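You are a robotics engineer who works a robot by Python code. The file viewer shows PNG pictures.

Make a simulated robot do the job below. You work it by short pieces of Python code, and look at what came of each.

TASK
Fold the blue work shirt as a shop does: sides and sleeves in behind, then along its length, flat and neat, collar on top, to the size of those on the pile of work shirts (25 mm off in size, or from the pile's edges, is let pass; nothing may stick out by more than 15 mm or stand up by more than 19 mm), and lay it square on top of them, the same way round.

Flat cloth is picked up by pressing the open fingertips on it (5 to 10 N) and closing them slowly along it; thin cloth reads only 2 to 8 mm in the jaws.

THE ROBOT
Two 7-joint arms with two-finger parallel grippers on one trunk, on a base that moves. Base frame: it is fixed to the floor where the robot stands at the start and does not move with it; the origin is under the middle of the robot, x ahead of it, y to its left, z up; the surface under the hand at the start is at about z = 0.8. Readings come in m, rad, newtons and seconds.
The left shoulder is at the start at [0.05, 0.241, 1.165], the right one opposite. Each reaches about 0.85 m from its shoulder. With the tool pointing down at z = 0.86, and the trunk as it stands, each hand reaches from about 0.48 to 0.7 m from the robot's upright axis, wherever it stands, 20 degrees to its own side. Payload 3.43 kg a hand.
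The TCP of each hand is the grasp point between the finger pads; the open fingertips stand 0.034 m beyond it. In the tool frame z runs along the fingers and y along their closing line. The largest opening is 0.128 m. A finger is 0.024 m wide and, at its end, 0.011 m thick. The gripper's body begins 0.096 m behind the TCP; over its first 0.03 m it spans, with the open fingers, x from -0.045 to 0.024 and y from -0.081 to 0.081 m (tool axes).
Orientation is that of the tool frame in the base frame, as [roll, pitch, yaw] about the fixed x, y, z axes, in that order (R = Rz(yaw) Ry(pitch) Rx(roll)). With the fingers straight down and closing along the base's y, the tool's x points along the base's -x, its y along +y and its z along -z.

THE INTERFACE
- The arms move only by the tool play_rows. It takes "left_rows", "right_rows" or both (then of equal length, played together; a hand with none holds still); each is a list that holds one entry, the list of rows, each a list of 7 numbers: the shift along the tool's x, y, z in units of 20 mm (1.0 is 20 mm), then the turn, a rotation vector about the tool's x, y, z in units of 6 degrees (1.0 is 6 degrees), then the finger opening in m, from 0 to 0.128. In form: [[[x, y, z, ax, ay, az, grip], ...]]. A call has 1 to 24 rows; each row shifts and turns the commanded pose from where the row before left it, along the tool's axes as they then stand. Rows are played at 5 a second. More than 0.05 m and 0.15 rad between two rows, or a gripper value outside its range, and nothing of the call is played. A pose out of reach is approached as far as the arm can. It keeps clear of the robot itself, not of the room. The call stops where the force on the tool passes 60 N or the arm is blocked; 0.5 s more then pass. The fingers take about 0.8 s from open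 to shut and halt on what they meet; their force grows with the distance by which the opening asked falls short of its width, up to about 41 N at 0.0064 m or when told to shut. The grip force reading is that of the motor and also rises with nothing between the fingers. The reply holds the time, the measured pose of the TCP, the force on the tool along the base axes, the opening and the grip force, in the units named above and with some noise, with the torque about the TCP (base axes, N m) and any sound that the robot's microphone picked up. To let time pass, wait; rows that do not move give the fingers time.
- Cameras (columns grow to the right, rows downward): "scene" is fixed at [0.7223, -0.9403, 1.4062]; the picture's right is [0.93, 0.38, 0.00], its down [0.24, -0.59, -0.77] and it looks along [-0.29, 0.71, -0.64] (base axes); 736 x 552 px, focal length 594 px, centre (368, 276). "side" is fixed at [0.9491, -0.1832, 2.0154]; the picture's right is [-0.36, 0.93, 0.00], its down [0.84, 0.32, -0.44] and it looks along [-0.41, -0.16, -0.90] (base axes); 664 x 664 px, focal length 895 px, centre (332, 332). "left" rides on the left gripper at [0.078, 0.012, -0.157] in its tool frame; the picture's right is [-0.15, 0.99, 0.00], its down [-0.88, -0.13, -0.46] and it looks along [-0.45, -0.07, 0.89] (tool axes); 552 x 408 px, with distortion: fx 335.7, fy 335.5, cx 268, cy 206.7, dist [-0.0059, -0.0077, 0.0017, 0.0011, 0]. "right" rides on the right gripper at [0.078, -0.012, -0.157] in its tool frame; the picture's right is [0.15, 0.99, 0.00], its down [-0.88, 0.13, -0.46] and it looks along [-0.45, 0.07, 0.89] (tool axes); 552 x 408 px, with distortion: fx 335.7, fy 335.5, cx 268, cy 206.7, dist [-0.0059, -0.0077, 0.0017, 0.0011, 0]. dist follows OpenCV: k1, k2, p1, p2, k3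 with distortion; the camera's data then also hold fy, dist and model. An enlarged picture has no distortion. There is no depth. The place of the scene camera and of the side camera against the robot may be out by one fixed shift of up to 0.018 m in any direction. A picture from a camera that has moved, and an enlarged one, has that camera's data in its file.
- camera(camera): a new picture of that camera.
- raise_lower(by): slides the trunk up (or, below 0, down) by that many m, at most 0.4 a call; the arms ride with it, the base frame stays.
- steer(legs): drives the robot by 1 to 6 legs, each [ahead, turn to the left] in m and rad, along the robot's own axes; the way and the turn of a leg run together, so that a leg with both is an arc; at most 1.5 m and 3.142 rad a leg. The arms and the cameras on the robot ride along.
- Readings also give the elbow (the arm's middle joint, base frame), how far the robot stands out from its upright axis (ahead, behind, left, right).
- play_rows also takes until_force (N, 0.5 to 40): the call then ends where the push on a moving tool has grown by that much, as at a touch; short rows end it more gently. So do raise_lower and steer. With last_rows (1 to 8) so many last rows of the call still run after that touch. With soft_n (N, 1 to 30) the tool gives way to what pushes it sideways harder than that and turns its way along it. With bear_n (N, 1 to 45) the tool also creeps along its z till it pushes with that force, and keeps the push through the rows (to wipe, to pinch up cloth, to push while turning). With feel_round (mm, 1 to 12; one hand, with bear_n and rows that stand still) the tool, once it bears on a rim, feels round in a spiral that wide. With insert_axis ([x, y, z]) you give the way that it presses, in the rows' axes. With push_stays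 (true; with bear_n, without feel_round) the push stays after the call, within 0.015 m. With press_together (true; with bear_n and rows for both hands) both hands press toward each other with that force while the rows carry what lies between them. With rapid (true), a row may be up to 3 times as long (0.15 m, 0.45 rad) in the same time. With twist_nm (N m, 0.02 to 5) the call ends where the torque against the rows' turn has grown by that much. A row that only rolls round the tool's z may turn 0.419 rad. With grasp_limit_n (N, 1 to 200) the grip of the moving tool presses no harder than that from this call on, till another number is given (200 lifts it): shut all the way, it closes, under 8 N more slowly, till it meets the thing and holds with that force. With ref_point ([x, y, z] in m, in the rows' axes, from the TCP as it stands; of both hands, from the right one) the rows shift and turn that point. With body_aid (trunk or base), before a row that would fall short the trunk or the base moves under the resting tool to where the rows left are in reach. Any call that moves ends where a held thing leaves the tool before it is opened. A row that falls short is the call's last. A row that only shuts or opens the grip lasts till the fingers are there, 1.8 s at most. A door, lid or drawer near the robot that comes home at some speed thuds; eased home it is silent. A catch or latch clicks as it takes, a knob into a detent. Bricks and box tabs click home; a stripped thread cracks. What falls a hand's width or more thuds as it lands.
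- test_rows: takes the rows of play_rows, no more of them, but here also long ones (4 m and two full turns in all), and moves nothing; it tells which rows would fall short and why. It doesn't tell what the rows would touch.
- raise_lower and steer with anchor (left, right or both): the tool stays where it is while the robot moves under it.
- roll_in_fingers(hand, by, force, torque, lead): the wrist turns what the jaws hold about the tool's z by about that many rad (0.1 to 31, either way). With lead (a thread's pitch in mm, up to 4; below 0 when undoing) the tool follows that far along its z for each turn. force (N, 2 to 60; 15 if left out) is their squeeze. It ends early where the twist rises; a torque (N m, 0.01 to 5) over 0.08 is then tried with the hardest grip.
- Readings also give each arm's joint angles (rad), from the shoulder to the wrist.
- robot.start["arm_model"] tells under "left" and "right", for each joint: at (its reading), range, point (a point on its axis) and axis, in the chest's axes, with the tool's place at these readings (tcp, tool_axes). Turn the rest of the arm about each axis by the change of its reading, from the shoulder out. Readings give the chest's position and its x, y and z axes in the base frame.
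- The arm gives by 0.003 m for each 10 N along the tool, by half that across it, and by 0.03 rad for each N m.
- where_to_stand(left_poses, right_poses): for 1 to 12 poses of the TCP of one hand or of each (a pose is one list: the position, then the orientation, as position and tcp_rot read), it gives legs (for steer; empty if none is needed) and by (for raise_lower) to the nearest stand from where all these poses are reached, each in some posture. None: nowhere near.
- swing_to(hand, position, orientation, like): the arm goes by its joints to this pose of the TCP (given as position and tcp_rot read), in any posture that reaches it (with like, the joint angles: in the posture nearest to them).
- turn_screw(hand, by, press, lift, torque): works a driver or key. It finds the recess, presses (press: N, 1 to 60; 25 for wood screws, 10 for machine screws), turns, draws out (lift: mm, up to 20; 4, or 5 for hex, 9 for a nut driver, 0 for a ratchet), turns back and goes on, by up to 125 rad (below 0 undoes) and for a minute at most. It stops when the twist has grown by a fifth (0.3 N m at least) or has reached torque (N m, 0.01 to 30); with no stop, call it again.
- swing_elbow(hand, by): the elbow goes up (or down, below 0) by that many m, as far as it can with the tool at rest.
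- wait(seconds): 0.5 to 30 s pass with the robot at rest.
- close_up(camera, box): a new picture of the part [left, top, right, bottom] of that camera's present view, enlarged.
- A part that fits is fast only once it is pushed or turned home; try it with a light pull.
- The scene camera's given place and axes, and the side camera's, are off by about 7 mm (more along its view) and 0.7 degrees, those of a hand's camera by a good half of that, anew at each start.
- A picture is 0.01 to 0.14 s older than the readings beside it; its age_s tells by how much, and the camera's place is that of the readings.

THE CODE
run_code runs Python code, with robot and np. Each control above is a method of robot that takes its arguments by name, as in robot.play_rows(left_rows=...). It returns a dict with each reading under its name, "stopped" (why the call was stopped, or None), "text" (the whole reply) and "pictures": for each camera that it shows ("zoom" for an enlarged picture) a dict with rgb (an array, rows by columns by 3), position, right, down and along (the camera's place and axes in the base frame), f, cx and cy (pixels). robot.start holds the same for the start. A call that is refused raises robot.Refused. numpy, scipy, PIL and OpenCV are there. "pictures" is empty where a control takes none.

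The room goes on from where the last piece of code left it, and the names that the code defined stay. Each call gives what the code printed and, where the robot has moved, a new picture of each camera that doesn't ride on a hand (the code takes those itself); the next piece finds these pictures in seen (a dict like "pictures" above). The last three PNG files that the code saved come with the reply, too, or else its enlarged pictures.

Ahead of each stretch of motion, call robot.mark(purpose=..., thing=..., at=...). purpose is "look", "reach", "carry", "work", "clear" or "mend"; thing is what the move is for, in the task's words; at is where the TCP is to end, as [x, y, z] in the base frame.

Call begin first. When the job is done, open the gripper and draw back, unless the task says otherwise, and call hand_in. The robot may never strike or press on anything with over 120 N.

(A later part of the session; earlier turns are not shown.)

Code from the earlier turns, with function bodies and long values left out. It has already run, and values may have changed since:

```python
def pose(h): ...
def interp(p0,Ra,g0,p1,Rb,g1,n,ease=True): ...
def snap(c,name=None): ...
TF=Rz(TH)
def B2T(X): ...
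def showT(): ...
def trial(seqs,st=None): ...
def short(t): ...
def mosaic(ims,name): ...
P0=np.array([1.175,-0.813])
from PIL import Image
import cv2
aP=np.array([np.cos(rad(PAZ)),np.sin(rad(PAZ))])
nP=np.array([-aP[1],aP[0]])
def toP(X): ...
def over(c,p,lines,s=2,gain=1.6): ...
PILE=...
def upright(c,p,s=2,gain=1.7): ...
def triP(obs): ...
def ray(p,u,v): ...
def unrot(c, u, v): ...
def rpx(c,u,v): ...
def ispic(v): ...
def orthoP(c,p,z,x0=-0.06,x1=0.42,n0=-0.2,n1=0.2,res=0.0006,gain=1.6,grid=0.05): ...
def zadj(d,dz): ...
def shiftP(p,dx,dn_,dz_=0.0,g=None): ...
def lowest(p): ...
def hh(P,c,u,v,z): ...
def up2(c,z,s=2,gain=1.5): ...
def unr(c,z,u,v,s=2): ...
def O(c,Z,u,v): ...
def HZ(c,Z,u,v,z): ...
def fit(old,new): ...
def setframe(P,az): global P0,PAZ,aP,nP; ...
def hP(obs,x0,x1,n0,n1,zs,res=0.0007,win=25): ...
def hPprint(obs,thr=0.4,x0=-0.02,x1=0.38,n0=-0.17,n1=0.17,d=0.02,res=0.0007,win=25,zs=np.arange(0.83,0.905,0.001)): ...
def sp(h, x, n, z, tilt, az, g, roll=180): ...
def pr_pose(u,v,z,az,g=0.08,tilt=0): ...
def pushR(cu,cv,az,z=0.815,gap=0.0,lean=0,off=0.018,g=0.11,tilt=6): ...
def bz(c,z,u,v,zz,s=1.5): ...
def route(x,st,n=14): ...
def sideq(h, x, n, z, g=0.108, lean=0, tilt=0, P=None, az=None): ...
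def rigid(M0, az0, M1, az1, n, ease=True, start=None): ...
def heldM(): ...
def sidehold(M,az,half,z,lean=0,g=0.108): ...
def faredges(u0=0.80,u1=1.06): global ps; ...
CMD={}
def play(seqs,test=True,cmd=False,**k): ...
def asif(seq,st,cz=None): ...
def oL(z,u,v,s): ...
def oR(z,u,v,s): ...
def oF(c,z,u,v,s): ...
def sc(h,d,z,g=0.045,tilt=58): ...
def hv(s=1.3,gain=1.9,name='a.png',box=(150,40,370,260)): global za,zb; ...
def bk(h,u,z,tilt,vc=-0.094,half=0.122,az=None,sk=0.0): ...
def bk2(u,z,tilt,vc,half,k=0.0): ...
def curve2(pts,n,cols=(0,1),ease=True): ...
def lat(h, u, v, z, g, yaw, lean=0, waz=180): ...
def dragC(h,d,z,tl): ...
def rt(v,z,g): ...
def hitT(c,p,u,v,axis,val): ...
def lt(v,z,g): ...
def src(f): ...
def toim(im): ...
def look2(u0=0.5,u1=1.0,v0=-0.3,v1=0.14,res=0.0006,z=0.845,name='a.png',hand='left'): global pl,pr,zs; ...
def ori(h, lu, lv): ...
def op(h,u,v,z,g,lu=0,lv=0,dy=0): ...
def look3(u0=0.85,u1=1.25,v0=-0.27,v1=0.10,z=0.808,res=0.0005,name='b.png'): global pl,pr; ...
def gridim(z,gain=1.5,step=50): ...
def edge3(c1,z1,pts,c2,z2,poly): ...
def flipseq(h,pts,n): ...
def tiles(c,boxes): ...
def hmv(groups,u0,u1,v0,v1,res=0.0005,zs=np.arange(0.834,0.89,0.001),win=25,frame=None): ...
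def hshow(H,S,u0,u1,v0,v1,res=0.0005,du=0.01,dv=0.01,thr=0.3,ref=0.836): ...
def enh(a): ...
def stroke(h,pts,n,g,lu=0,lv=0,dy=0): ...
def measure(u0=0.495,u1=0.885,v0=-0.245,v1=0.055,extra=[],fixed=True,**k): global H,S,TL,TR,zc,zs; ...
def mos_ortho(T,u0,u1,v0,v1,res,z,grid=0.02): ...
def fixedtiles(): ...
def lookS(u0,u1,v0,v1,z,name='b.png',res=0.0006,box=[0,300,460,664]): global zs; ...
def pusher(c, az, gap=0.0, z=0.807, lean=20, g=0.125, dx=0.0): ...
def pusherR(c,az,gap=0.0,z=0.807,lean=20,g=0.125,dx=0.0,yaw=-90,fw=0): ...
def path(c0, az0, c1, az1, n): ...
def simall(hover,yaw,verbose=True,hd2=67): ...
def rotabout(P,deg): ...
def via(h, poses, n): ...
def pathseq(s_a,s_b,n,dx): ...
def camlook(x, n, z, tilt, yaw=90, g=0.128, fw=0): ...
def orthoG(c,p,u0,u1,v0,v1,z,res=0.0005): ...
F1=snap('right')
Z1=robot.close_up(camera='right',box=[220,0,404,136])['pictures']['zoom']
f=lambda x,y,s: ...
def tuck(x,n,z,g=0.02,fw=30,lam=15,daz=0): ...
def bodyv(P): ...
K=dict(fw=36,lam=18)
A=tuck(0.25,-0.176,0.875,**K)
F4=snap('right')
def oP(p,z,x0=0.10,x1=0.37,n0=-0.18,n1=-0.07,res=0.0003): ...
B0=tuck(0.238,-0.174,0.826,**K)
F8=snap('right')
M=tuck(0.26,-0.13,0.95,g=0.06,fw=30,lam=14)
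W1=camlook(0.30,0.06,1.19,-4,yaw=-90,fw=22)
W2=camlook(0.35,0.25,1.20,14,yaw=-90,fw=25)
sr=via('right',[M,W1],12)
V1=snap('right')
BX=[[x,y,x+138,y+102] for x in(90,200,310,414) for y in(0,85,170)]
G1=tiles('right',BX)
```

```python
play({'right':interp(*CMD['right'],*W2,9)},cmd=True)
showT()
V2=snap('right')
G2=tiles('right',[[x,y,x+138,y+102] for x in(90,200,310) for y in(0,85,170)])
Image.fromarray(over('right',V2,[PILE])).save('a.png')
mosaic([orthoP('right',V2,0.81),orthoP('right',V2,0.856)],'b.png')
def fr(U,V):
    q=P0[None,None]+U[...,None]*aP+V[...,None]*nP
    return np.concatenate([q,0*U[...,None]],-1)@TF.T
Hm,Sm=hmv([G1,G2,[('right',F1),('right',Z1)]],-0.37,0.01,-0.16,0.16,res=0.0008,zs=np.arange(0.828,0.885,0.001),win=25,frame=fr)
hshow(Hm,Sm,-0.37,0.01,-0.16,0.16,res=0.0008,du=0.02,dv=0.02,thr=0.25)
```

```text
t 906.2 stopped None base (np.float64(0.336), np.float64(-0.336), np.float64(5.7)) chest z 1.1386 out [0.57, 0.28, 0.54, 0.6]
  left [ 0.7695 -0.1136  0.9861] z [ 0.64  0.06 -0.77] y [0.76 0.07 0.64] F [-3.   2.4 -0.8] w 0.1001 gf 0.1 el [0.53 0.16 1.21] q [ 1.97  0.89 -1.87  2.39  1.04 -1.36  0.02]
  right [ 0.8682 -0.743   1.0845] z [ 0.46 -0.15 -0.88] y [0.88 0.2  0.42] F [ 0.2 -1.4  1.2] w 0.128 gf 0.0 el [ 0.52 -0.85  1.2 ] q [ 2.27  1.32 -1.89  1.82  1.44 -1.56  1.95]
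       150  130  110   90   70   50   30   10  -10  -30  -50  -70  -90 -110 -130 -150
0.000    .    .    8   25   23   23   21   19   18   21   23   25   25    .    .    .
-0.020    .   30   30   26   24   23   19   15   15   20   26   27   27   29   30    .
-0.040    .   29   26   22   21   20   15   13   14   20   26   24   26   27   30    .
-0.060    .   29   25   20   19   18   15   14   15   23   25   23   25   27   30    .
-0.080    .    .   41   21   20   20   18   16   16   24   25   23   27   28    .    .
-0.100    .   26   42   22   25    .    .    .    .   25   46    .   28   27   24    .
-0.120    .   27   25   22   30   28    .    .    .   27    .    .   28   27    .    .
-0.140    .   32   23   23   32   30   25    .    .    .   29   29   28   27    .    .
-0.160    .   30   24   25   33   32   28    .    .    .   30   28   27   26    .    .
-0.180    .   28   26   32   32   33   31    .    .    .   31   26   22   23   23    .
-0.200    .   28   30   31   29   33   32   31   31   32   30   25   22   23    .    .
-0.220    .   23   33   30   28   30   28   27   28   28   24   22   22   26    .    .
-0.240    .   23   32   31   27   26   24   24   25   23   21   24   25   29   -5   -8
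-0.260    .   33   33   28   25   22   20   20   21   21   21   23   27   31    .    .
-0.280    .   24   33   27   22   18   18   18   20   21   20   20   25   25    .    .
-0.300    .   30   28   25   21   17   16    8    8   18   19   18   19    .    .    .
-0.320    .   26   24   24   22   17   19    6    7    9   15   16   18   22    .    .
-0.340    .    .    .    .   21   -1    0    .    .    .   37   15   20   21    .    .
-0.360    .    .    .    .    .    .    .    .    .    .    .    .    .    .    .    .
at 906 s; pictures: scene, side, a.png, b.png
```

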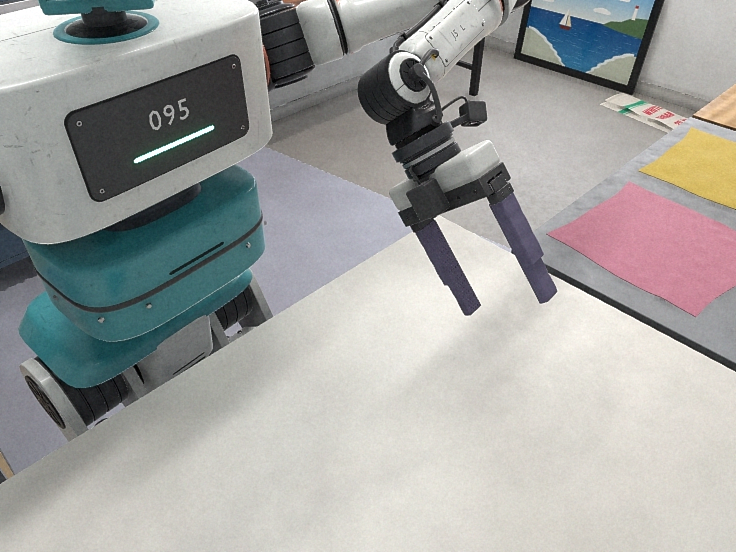

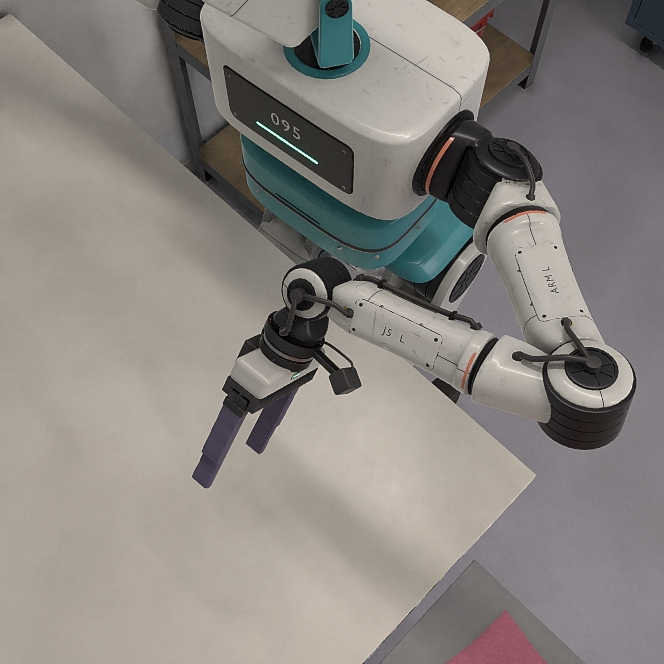

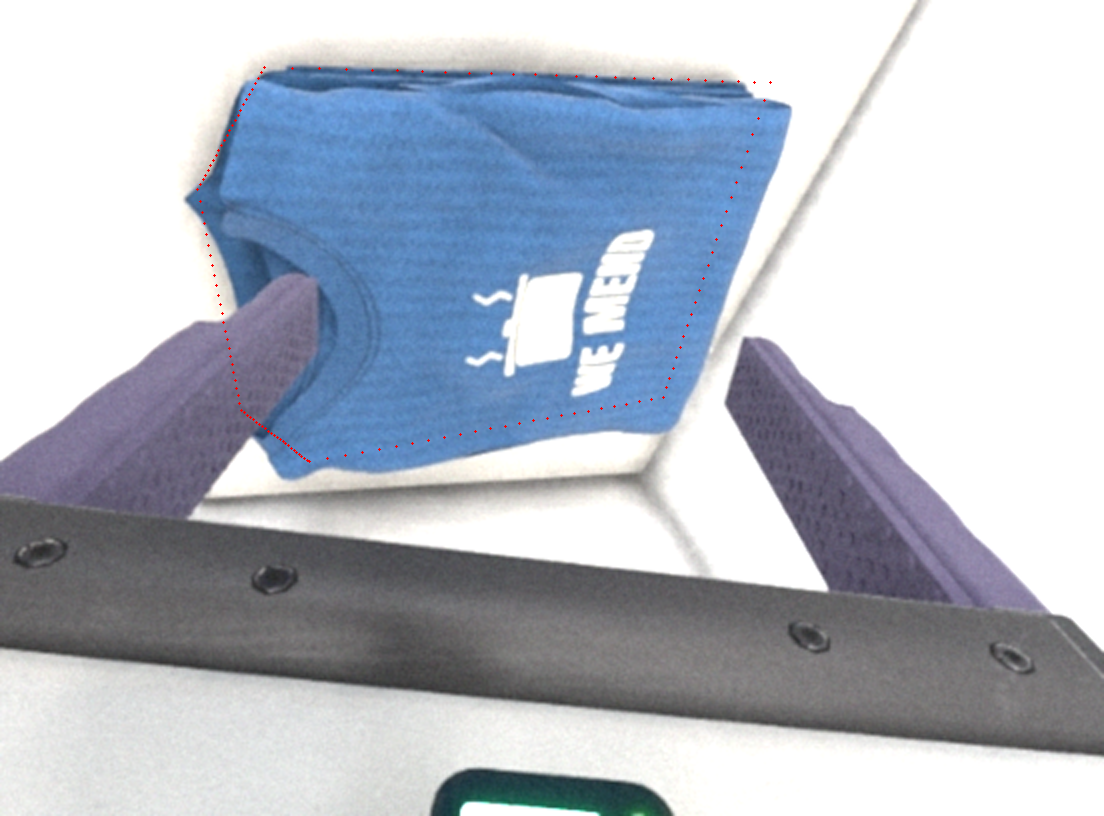

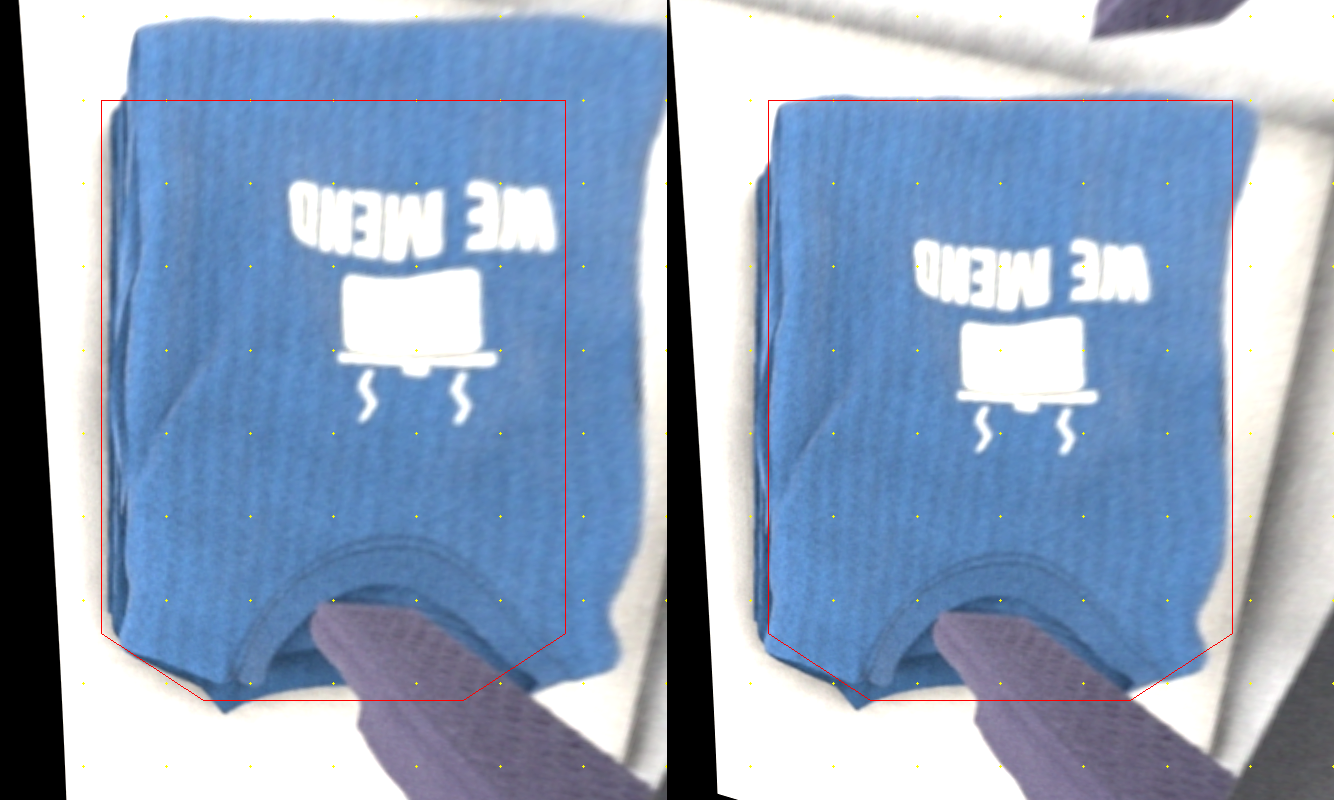

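```python
s0=robot.start['pictures']
a=snap('scene'); d=snap('side')
mosaic([s0['scene']['rgb'],a['rgb']],'a.png'); mosaic([s0['side']['rgb'],d['rgb']],'b.png')
Zf=robot.close_up(camera='right',box=[70,10,410,262])['pictures']['zoom']
Image.fromarray(cv2.resize(np.clip(Zf['rgb']*1.4,0,255).astype(np.uint8),None,fx=2,fy=2,interpolation=cv2.INTER_CUBIC)).save('c.png')
print('far right',triP([('right',V1,*f(690,465,2)),('right',V2,*f(677,430,2))]))
print('far left',triP([('right',V1,*f(814,14,2)),('right',V2,*f(790,107,2))]))
print('pile collar tip left',triP([('right',V1,*f(52,18,2)),('right',V2,*f(185,199,2))]))
print('hem corner',triP([('right',V1,*f(278,478,2)),('right',F8,*f(476,207,2.2))]))
```

```text
far right (array([ 0.011, -0.144,  0.864]), [[2.8, 0.0], [-2.2, -0.2]])
far left (array([0.004, 0.133, 0.857]), [[-0.9, 0.1], [0.7, 0.0]])
pile collar tip left (array([0.367, 0.07 , 0.82 ]), [[-0.6, 0.1], [0.4, -0.2]])
hem corner (array([ 0.281, -0.14 ,  0.851]), [[0.1, 0.7], [-0.1, -1.5]])
at 906 s; pictures: a.png, b.png, c.png
```

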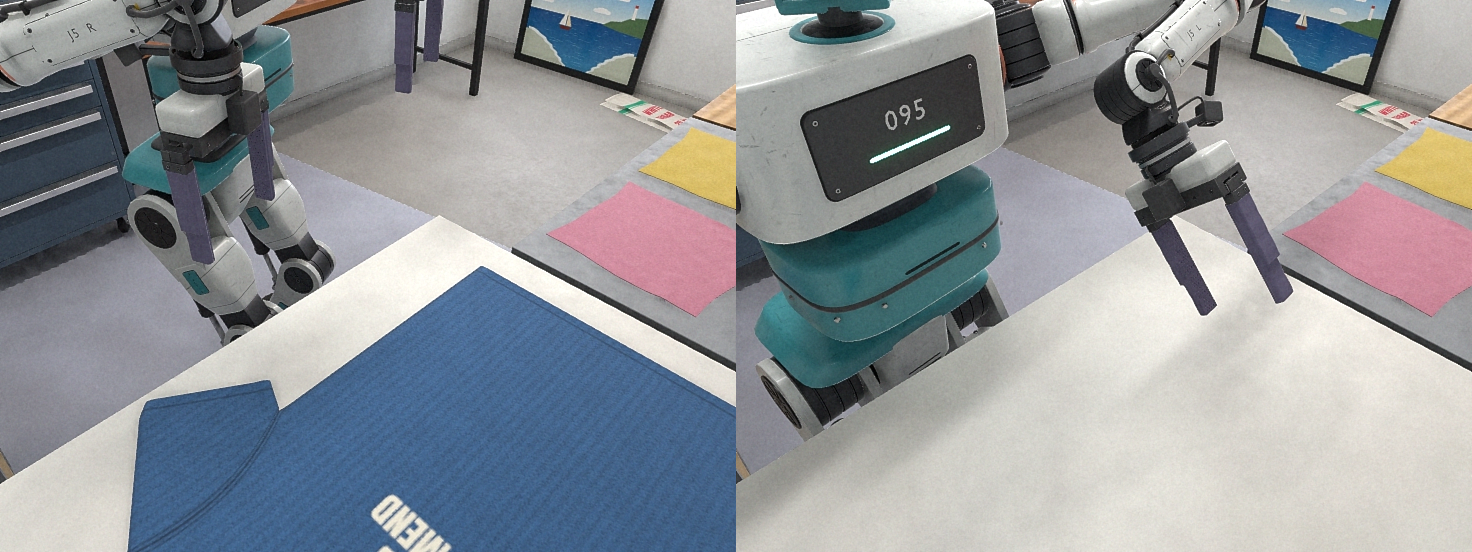

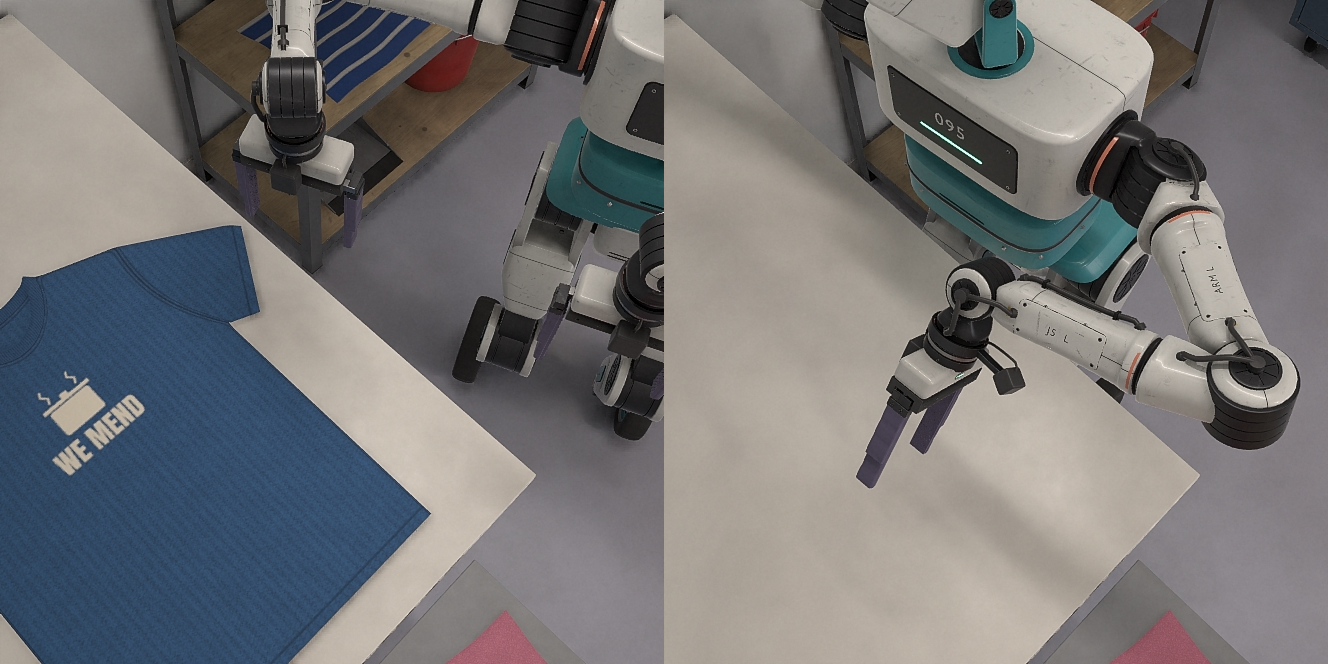

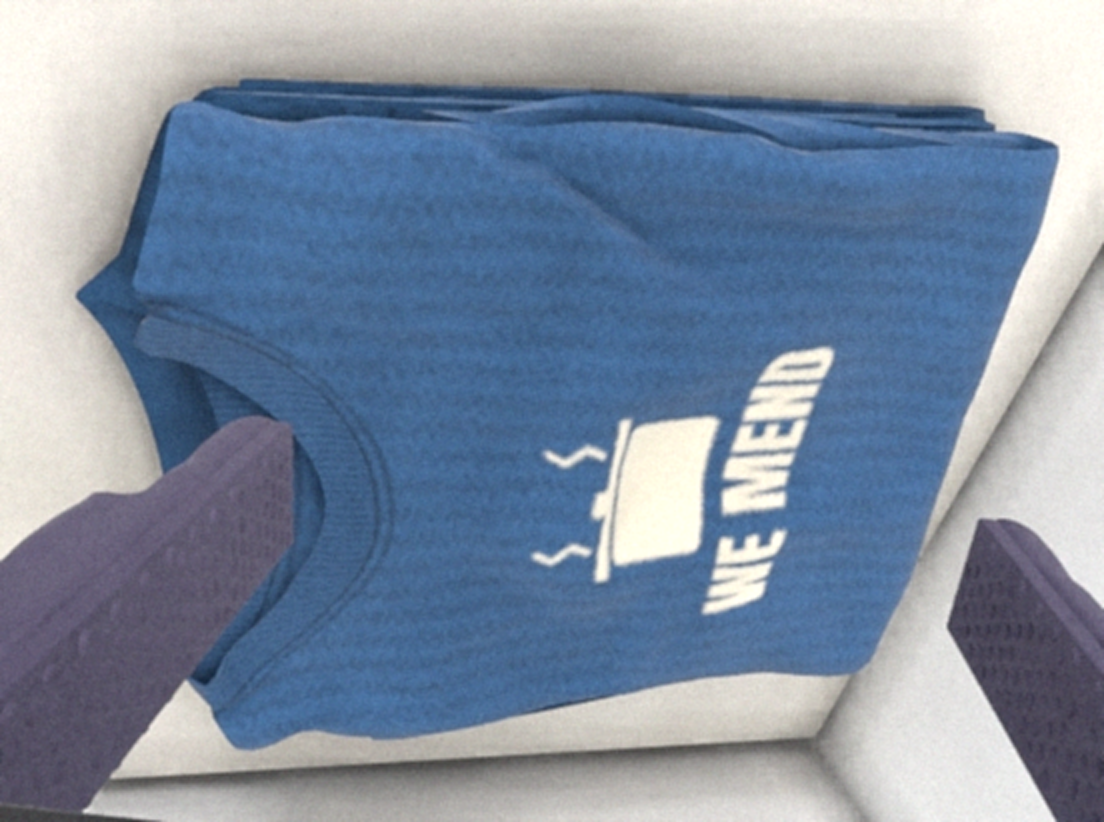

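Request:
hand_in()

```text
Handed in.
```

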